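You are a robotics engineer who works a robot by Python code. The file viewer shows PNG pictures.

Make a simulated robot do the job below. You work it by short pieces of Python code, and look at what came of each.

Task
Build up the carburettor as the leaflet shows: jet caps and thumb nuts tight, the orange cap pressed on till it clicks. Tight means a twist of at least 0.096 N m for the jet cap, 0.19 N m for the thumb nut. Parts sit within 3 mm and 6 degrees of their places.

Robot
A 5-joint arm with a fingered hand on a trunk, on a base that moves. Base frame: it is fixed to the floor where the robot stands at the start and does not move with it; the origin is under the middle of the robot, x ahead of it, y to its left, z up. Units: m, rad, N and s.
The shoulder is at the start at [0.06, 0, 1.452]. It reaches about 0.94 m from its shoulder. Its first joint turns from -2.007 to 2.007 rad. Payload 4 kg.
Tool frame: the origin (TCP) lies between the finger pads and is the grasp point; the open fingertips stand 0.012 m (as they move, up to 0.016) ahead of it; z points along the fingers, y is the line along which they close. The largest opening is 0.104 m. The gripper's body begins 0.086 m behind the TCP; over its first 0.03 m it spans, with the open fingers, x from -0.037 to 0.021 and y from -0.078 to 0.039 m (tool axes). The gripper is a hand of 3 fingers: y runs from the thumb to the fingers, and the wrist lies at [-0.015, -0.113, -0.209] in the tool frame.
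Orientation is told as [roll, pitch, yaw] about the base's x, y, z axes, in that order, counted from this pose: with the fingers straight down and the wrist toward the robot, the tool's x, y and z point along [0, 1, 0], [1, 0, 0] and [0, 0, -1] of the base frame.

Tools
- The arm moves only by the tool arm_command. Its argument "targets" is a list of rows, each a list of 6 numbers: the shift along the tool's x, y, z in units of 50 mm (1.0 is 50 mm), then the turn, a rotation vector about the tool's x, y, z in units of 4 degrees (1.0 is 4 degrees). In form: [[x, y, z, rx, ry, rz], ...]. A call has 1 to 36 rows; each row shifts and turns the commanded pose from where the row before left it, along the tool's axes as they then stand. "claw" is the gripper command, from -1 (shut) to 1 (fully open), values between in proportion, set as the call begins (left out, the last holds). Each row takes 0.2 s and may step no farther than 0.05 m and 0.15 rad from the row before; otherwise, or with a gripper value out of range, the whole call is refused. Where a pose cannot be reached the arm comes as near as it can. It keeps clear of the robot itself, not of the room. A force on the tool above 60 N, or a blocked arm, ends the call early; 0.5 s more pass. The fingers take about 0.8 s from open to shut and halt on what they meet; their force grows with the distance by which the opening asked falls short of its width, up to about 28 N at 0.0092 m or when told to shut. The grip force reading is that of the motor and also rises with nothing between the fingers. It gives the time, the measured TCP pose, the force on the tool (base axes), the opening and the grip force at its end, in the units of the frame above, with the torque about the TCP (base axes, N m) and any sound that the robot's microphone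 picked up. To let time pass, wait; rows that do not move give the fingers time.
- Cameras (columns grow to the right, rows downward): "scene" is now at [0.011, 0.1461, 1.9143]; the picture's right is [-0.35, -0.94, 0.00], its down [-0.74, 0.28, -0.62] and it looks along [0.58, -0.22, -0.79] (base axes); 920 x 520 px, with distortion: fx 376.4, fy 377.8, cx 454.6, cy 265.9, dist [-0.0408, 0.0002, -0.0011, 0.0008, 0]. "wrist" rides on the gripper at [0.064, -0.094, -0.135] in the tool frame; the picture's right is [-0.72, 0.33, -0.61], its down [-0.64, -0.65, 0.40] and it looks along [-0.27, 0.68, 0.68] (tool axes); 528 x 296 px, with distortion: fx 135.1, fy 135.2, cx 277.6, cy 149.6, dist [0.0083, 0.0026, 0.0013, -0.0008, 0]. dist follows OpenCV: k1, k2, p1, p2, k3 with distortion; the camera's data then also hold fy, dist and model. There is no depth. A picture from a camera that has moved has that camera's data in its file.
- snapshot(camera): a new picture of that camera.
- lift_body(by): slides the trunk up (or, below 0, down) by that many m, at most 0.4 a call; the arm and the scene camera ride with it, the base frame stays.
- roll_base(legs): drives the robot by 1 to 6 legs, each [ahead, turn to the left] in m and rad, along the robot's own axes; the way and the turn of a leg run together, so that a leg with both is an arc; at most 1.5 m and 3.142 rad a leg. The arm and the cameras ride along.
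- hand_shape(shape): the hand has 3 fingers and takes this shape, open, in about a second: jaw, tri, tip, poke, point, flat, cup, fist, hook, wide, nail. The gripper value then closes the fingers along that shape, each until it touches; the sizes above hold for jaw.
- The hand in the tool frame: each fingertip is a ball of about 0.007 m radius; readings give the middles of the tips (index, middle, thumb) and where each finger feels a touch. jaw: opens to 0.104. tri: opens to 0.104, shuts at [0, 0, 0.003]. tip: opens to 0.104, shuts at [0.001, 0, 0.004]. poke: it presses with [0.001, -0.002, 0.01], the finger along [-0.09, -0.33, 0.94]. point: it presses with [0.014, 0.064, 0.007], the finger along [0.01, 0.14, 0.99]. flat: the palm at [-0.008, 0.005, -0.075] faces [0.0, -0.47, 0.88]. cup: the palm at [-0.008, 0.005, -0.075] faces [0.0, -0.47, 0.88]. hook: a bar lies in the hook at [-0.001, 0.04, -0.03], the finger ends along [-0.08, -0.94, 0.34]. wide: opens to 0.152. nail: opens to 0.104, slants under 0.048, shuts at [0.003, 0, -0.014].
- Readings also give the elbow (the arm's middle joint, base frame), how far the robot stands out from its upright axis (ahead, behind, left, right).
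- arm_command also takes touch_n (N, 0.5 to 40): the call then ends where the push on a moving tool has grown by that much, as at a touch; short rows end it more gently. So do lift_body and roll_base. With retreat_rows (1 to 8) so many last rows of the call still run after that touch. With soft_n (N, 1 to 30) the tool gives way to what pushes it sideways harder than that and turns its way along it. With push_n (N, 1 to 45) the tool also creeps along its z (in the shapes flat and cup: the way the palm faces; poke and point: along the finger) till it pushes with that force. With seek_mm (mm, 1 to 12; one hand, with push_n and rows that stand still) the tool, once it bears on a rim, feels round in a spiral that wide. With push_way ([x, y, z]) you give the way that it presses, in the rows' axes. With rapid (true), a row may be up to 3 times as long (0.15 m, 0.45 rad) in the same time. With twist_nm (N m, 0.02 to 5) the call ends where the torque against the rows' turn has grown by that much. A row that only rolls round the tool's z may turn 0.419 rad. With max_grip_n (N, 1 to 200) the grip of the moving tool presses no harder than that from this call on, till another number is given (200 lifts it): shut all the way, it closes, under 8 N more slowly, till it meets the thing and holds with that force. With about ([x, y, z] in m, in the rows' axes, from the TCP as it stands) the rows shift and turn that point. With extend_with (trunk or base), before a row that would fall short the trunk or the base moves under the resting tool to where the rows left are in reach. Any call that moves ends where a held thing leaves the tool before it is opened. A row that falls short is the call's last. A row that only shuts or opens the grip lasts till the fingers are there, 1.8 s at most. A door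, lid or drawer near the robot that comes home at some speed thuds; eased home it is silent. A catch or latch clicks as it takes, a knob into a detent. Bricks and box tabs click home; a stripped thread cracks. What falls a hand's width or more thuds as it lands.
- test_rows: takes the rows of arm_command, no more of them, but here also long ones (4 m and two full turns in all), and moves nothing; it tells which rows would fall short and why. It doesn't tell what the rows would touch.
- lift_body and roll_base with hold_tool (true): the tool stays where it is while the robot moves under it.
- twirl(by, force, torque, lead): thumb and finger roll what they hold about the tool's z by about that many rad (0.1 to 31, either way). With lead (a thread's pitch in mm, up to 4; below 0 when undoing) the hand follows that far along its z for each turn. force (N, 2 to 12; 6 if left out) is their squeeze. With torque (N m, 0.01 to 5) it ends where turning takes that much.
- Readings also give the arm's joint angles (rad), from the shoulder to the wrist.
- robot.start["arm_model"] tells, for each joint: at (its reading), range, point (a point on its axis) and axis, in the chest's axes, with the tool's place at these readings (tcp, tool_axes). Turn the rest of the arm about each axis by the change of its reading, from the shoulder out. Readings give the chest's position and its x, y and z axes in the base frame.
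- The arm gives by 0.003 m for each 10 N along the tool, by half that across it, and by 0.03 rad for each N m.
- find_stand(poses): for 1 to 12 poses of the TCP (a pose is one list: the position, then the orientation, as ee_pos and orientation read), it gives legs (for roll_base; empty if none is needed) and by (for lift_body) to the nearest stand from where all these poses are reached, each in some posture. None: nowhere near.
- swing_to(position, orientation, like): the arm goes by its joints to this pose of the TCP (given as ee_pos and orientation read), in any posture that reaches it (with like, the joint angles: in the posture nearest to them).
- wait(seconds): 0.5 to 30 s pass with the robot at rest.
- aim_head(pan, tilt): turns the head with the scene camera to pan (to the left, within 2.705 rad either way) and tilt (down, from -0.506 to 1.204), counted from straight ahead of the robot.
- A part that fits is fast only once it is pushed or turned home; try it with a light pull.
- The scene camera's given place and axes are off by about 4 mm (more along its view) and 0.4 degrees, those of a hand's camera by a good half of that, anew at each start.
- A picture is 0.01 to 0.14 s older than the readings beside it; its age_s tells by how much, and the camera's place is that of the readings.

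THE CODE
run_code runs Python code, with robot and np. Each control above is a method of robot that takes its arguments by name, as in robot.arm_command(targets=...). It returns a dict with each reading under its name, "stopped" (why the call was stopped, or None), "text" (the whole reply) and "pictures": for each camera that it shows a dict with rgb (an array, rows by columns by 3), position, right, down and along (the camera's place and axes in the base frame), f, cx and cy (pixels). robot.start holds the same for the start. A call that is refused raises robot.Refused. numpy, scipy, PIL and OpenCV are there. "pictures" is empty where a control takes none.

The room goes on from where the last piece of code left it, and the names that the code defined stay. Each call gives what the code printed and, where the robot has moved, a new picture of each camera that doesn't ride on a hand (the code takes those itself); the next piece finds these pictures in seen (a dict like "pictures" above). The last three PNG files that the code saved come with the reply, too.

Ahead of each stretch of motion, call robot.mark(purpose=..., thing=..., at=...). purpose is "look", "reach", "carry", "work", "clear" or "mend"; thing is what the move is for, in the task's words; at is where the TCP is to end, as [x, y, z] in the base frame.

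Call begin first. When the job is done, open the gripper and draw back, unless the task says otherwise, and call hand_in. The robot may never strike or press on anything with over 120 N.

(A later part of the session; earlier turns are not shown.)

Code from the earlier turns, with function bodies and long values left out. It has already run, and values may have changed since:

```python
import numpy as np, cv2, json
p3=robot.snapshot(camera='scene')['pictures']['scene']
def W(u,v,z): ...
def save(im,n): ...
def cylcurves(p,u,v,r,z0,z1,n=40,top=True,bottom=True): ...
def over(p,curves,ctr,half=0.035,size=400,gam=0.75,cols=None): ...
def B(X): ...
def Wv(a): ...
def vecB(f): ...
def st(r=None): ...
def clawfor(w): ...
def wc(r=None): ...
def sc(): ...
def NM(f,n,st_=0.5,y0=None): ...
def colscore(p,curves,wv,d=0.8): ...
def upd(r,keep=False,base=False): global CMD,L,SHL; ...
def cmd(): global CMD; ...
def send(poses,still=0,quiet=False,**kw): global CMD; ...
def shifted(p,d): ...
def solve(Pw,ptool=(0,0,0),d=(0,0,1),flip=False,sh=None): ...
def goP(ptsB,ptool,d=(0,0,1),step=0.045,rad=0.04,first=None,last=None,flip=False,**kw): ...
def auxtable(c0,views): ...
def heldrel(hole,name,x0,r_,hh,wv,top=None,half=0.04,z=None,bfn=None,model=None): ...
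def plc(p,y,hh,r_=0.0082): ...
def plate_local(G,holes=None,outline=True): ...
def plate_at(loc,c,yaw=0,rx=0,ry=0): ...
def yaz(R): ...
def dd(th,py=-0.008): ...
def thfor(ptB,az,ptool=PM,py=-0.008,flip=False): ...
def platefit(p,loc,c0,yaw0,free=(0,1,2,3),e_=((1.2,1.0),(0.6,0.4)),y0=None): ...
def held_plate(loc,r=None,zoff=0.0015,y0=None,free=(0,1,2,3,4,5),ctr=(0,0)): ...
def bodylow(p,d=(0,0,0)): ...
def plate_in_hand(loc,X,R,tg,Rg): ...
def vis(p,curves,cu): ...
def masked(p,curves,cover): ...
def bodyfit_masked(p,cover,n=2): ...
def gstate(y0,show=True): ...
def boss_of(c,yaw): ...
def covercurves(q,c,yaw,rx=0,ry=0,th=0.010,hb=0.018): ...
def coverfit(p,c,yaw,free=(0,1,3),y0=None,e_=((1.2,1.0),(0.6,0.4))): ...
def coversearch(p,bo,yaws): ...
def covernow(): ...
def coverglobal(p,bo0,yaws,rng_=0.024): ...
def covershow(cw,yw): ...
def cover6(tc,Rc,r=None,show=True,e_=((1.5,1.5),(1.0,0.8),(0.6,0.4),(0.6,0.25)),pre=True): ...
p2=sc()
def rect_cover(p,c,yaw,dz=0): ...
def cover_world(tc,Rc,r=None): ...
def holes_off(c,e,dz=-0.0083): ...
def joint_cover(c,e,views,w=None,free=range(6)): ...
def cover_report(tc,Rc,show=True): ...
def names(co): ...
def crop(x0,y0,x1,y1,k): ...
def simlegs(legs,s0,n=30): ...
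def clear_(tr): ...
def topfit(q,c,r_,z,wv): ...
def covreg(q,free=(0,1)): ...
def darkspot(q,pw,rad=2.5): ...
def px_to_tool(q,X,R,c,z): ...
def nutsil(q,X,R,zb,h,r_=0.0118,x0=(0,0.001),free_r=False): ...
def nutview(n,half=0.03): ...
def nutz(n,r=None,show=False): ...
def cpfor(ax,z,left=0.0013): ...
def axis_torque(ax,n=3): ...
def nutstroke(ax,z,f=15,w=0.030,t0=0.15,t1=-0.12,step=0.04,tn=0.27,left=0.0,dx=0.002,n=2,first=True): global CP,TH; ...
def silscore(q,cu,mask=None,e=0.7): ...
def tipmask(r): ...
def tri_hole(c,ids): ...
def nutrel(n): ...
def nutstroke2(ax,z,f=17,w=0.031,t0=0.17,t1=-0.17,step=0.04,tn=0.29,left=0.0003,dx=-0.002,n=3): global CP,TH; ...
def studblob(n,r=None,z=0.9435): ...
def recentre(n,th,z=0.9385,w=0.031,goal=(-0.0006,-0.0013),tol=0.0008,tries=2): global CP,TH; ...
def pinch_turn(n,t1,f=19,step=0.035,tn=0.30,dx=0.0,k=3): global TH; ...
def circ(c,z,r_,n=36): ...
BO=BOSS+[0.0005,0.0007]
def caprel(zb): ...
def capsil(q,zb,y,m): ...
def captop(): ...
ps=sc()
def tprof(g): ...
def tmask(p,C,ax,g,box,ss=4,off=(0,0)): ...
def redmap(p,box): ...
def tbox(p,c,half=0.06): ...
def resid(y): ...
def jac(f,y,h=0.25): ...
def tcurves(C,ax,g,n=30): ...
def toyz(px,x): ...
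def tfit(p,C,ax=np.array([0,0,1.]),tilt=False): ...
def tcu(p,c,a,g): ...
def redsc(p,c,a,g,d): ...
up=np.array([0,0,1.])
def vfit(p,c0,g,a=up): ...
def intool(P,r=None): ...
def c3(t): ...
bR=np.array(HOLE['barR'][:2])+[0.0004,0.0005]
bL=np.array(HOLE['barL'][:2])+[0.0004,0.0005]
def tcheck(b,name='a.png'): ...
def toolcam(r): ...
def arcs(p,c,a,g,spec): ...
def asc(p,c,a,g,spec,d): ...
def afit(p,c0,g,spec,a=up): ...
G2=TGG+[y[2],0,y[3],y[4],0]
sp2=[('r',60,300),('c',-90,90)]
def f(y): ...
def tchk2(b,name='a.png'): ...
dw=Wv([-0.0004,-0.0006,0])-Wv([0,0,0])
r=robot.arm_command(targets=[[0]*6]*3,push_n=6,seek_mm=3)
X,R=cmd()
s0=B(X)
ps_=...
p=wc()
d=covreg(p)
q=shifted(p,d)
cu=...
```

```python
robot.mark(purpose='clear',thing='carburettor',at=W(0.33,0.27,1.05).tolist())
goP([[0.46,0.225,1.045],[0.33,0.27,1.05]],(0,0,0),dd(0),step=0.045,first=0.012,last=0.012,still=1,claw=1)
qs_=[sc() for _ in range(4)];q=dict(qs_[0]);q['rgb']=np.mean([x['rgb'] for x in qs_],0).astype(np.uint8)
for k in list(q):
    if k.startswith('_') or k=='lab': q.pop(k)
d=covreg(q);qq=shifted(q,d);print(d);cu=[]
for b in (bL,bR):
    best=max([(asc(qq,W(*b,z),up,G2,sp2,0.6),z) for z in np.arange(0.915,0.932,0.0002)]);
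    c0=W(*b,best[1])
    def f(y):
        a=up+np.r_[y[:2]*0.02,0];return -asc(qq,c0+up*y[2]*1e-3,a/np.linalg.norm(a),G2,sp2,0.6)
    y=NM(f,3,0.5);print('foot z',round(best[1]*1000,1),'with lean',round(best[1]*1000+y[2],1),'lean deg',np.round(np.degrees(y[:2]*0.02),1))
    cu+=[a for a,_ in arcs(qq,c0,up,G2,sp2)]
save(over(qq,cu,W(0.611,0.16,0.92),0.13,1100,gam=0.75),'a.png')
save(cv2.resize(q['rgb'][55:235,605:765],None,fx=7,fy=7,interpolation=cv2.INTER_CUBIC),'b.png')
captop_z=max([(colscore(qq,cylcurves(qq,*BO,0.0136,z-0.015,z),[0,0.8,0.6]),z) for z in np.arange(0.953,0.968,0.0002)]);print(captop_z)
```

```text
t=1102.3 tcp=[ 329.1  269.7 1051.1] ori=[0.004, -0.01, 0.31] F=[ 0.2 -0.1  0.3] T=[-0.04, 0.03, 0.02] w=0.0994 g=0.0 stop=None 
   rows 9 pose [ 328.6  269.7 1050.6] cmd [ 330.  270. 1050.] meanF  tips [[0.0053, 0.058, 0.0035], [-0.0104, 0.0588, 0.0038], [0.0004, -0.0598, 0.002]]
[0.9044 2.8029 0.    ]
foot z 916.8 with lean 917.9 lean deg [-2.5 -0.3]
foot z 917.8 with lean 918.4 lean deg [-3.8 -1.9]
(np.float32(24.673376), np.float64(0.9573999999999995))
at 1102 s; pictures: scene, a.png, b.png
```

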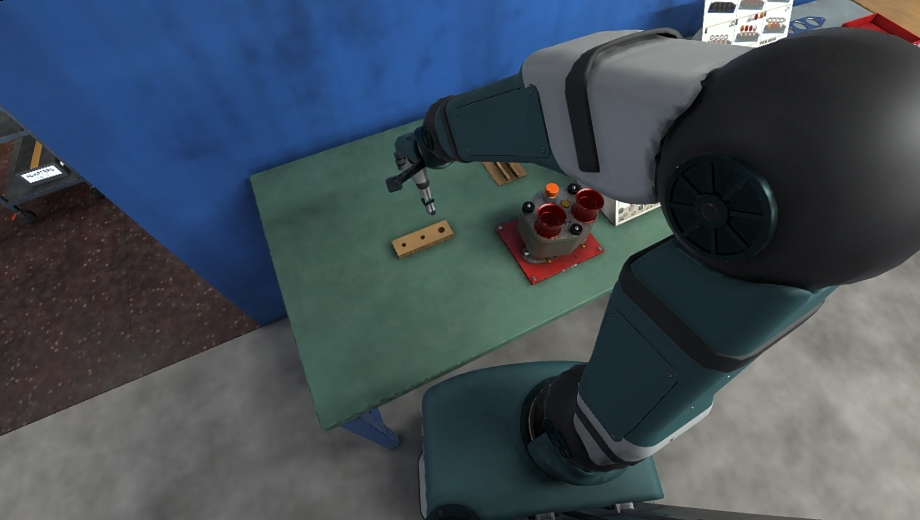

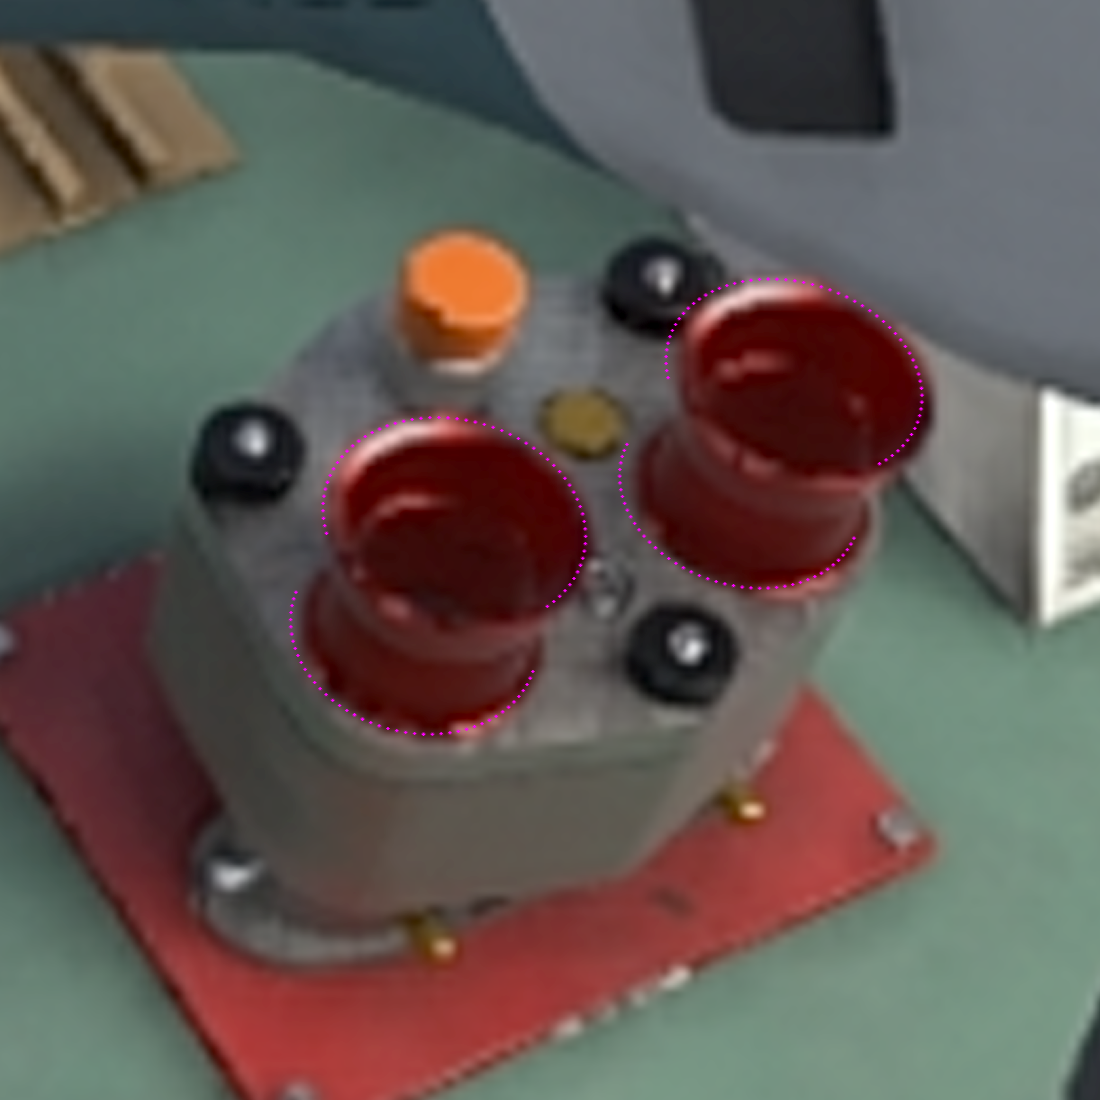

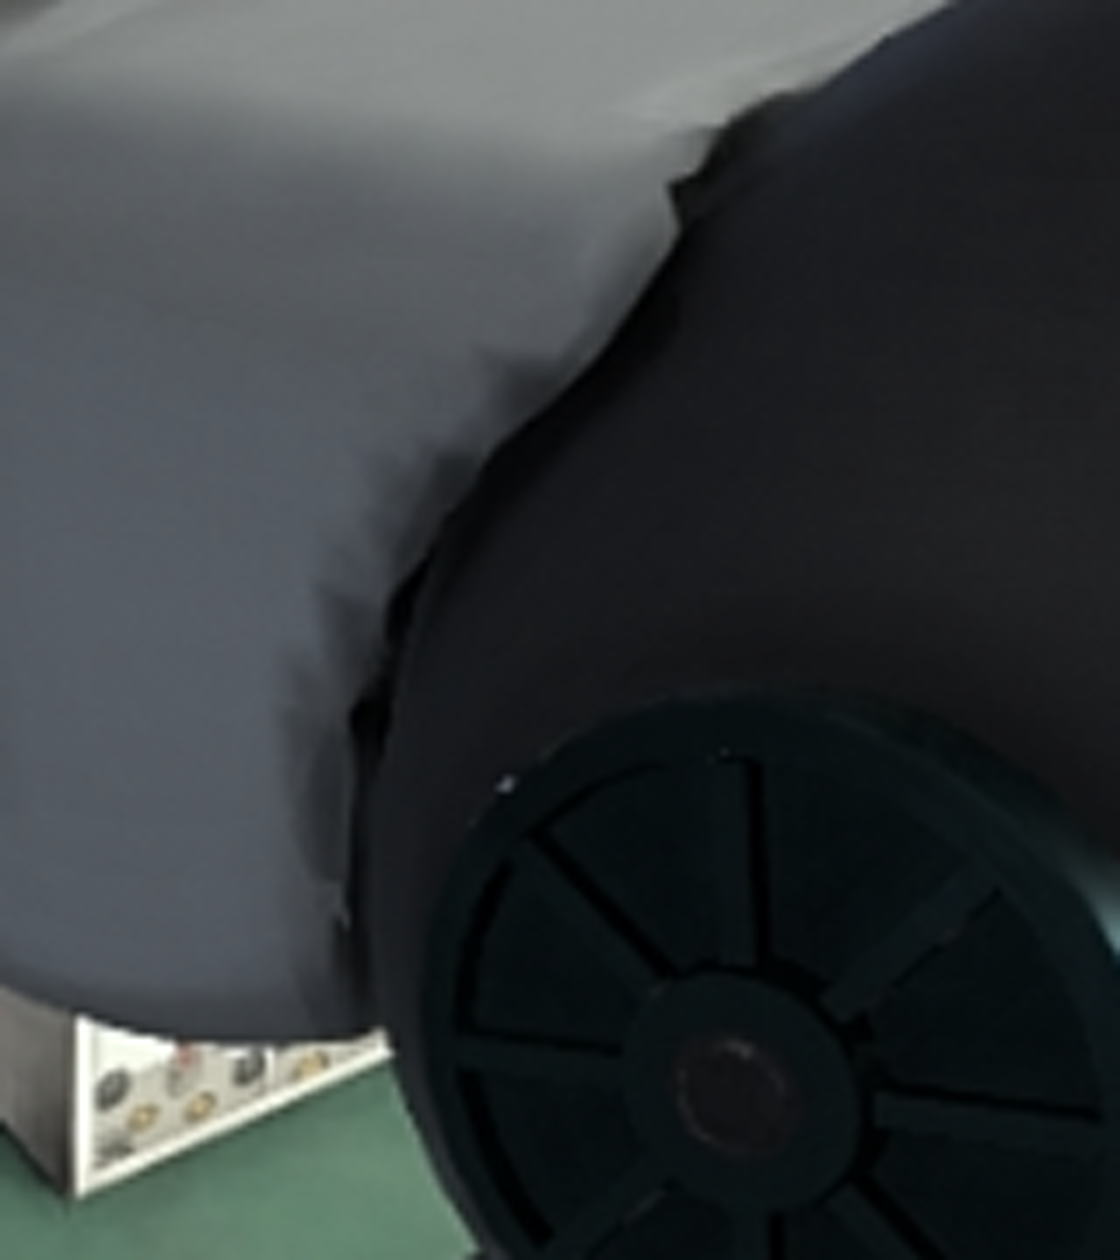

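```python
d0=covreg(ps);print('reg before trumpets',d0)
# shift between the earlier scene picture and this one, from the base plate and the body's lower part
def patch(p): return cv2.cvtColor(over(p,[],W(0.60,0.09,0.85),0.07,400,gam=1),cv2.COLOR_RGB2GRAY).astype(np.float32)[170:]
wm=np.eye(2,3,dtype=np.float32);cc,wm=cv2.findTransformECC(patch(ps),patch(q),wm,cv2.MOTION_TRANSLATION);print(cc,wm[:,2]*0.35,'mm')
qq=shifted(q,np.array([-0.7,-1.7,0]));cu=[]
for b in (bL,bR):
    best=max([(asc(qq,W(*b,z),up,G2,sp2,0.6),z) for z in np.arange(0.915,0.932,0.0002)]);c0=W(*b,best[1])
    def f(y):
        a=up+np.r_[y[:2]*0.02,0];return -asc(qq,c0+up*y[2]*1e-3,a/np.linalg.norm(a),G2,sp2,0.6)
    y=NM(f,3,0.5);print('foot z',round(best[1]*1000,1),'with lean',round(best[1]*1000+y[2],1),'lean deg',np.round(np.degrees(y[:2]*0.02),1))
    cu+=[a for a,_ in arcs(qq,c0,up,G2,sp2)]
print('cap top',max([(colscore(qq,cylcurves(qq,*BO,0.0136,z-0.015,z),[0,0.8,0.6]),z) for z in np.arange(0.953,0.968,0.0002)]))
save(over(qq,cu,W(0.611,0.16,0.92),0.13,1000,gam=0.75),'a.png')
# best earlier wrist view of the leaflet's bottom row
def leaf(p,v0,v1,z0,z1,res=0.0002):
    e=np.array([0,152.,257.]);e/=np.linalg.norm(e);return e
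cands=[]
for k,v in list(globals().items()):
    if isinstance(v,dict) and 'rgb' in v and v['rgb'].shape[1]==920: cands.append(k)
print(cands)
for k in ('p0','p2','p3','p4','qs','sq','s2','sq2'):
    if k in cands: print(k,np.round(B(globals()[k]['position']),3))
save(np.hstack([cv2.resize(globals()[k]['rgb'],None,fx=0.6,fy=0.6) for k in cands[:3]]),'b.png')
```

```text
reg before trumpets [-0.1573 -0.5636  0.    ]
0.9874371020711726 [ 0.3648 -0.1643] mm
foot z 921.6 with lean 921.9 lean deg [0.9 1.4]
foot z 921.6 with lean 922.2 lean deg [-0.8  0.7]
cap top (np.float32(30.228376), np.float64(0.9623999999999989))
['p2', 'p3', 'q', 'p4', 'q4', 'qs', 'sq', 's2', 'sq2', 'ps', 'qq']
p2 [ 0.403 -0.33   1.569]
p3 [ 0.503 -0.137  1.31 ]
p4 [ 0.405 -0.291  1.576]
qs [ 0.408 -0.283  1.569]
sq [ 0.407 -0.285  1.569]
s2 [ 0.407 -0.285  1.569]
sq2 [ 0.407 -0.284  1.569]
at 1102 s; pictures: a.png, b.png
```

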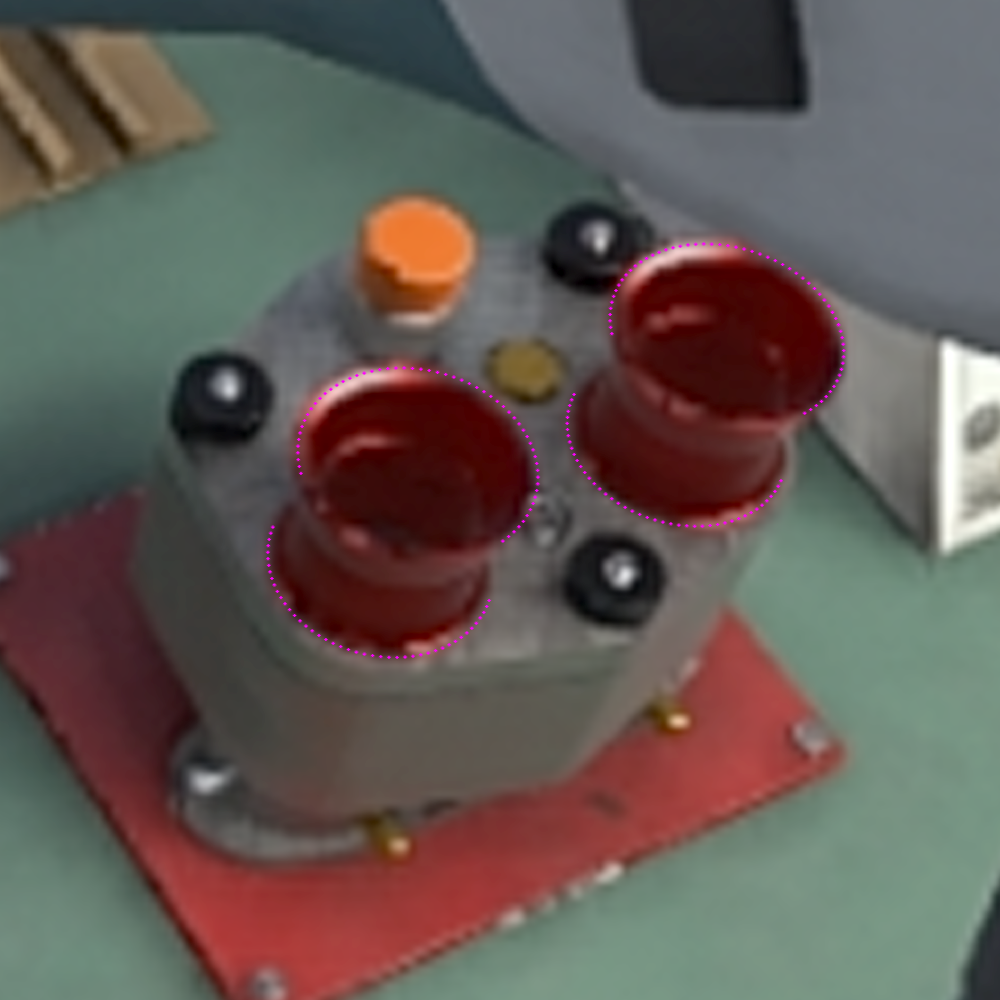

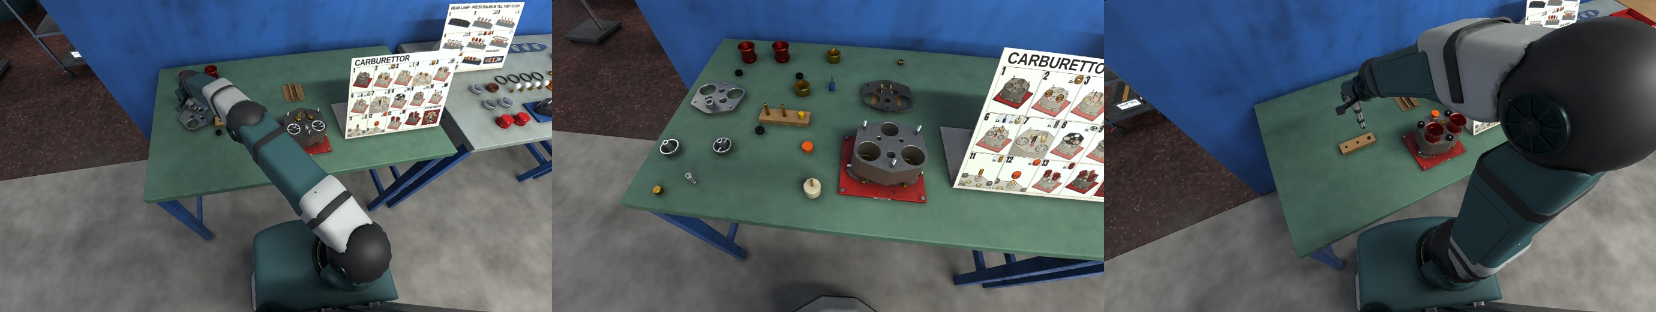

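```python
a_=cv2.resize(p3['rgb'][255:335,670:920],None,fx=6,fy=6,interpolation=cv2.INTER_CUBIC)
b_=cv2.resize(p2['rgb'][160:240,565:765],None,fx=7.5,fy=7.5,interpolation=cv2.INTER_CUBIC)
save(np.vstack([a_,b_]),'a.png')
```

```text
at 1102 s; pictures: a.png
```

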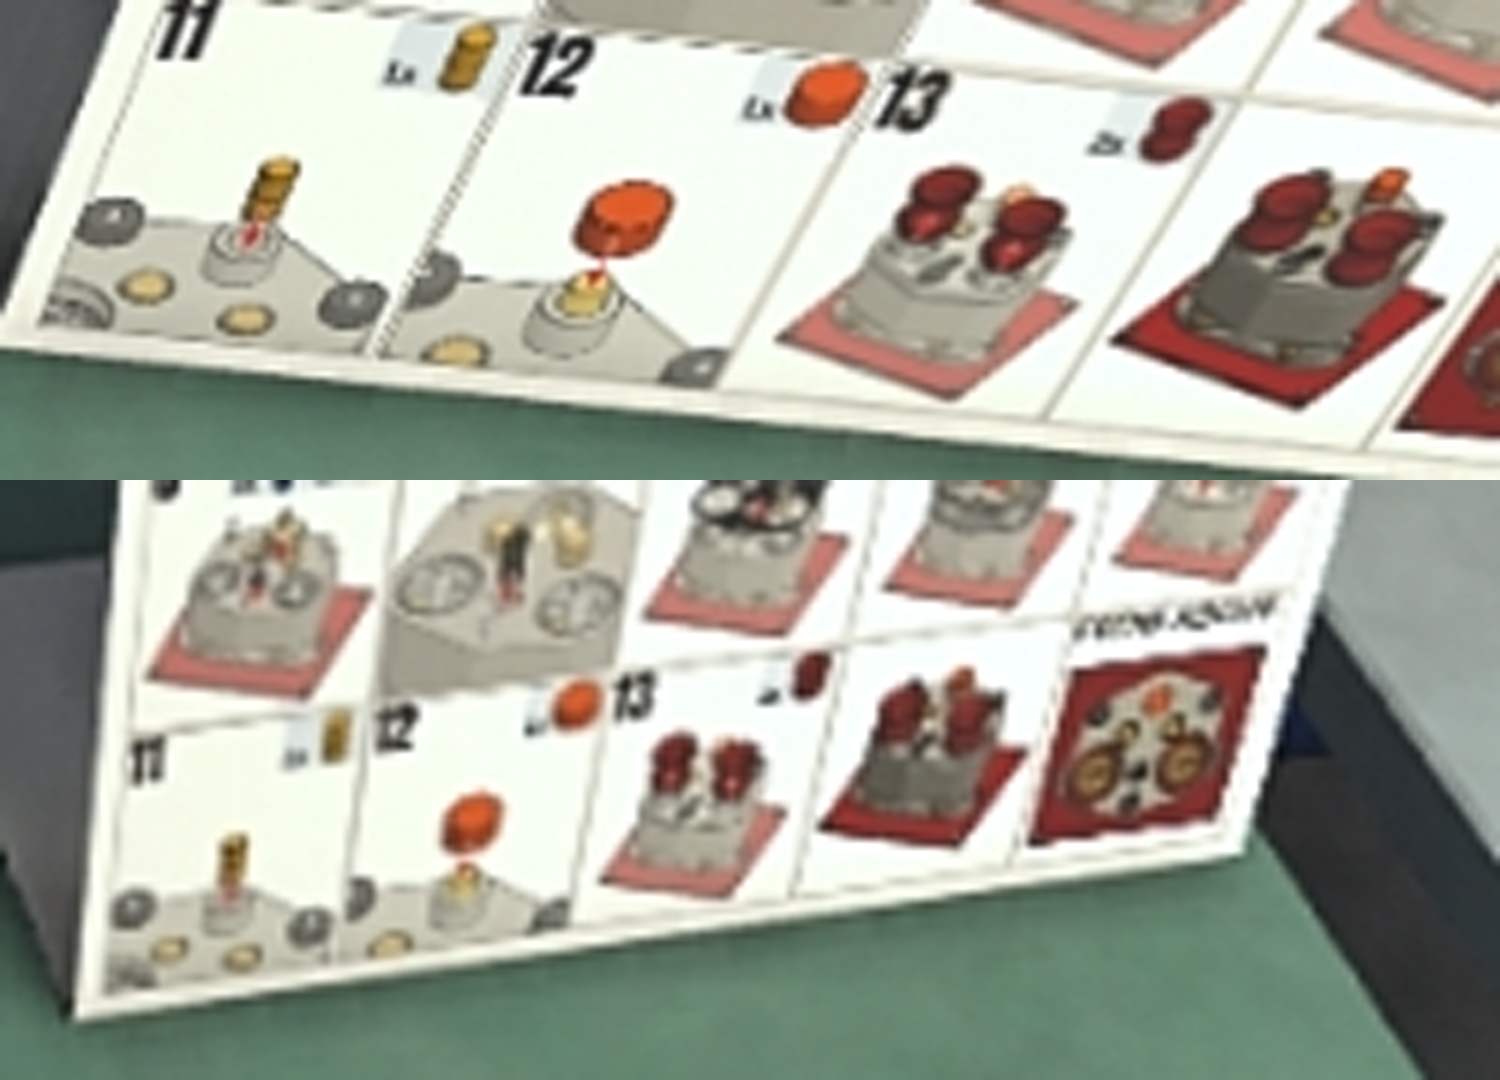

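Request:
hand_in()

```text
Handed in.
```

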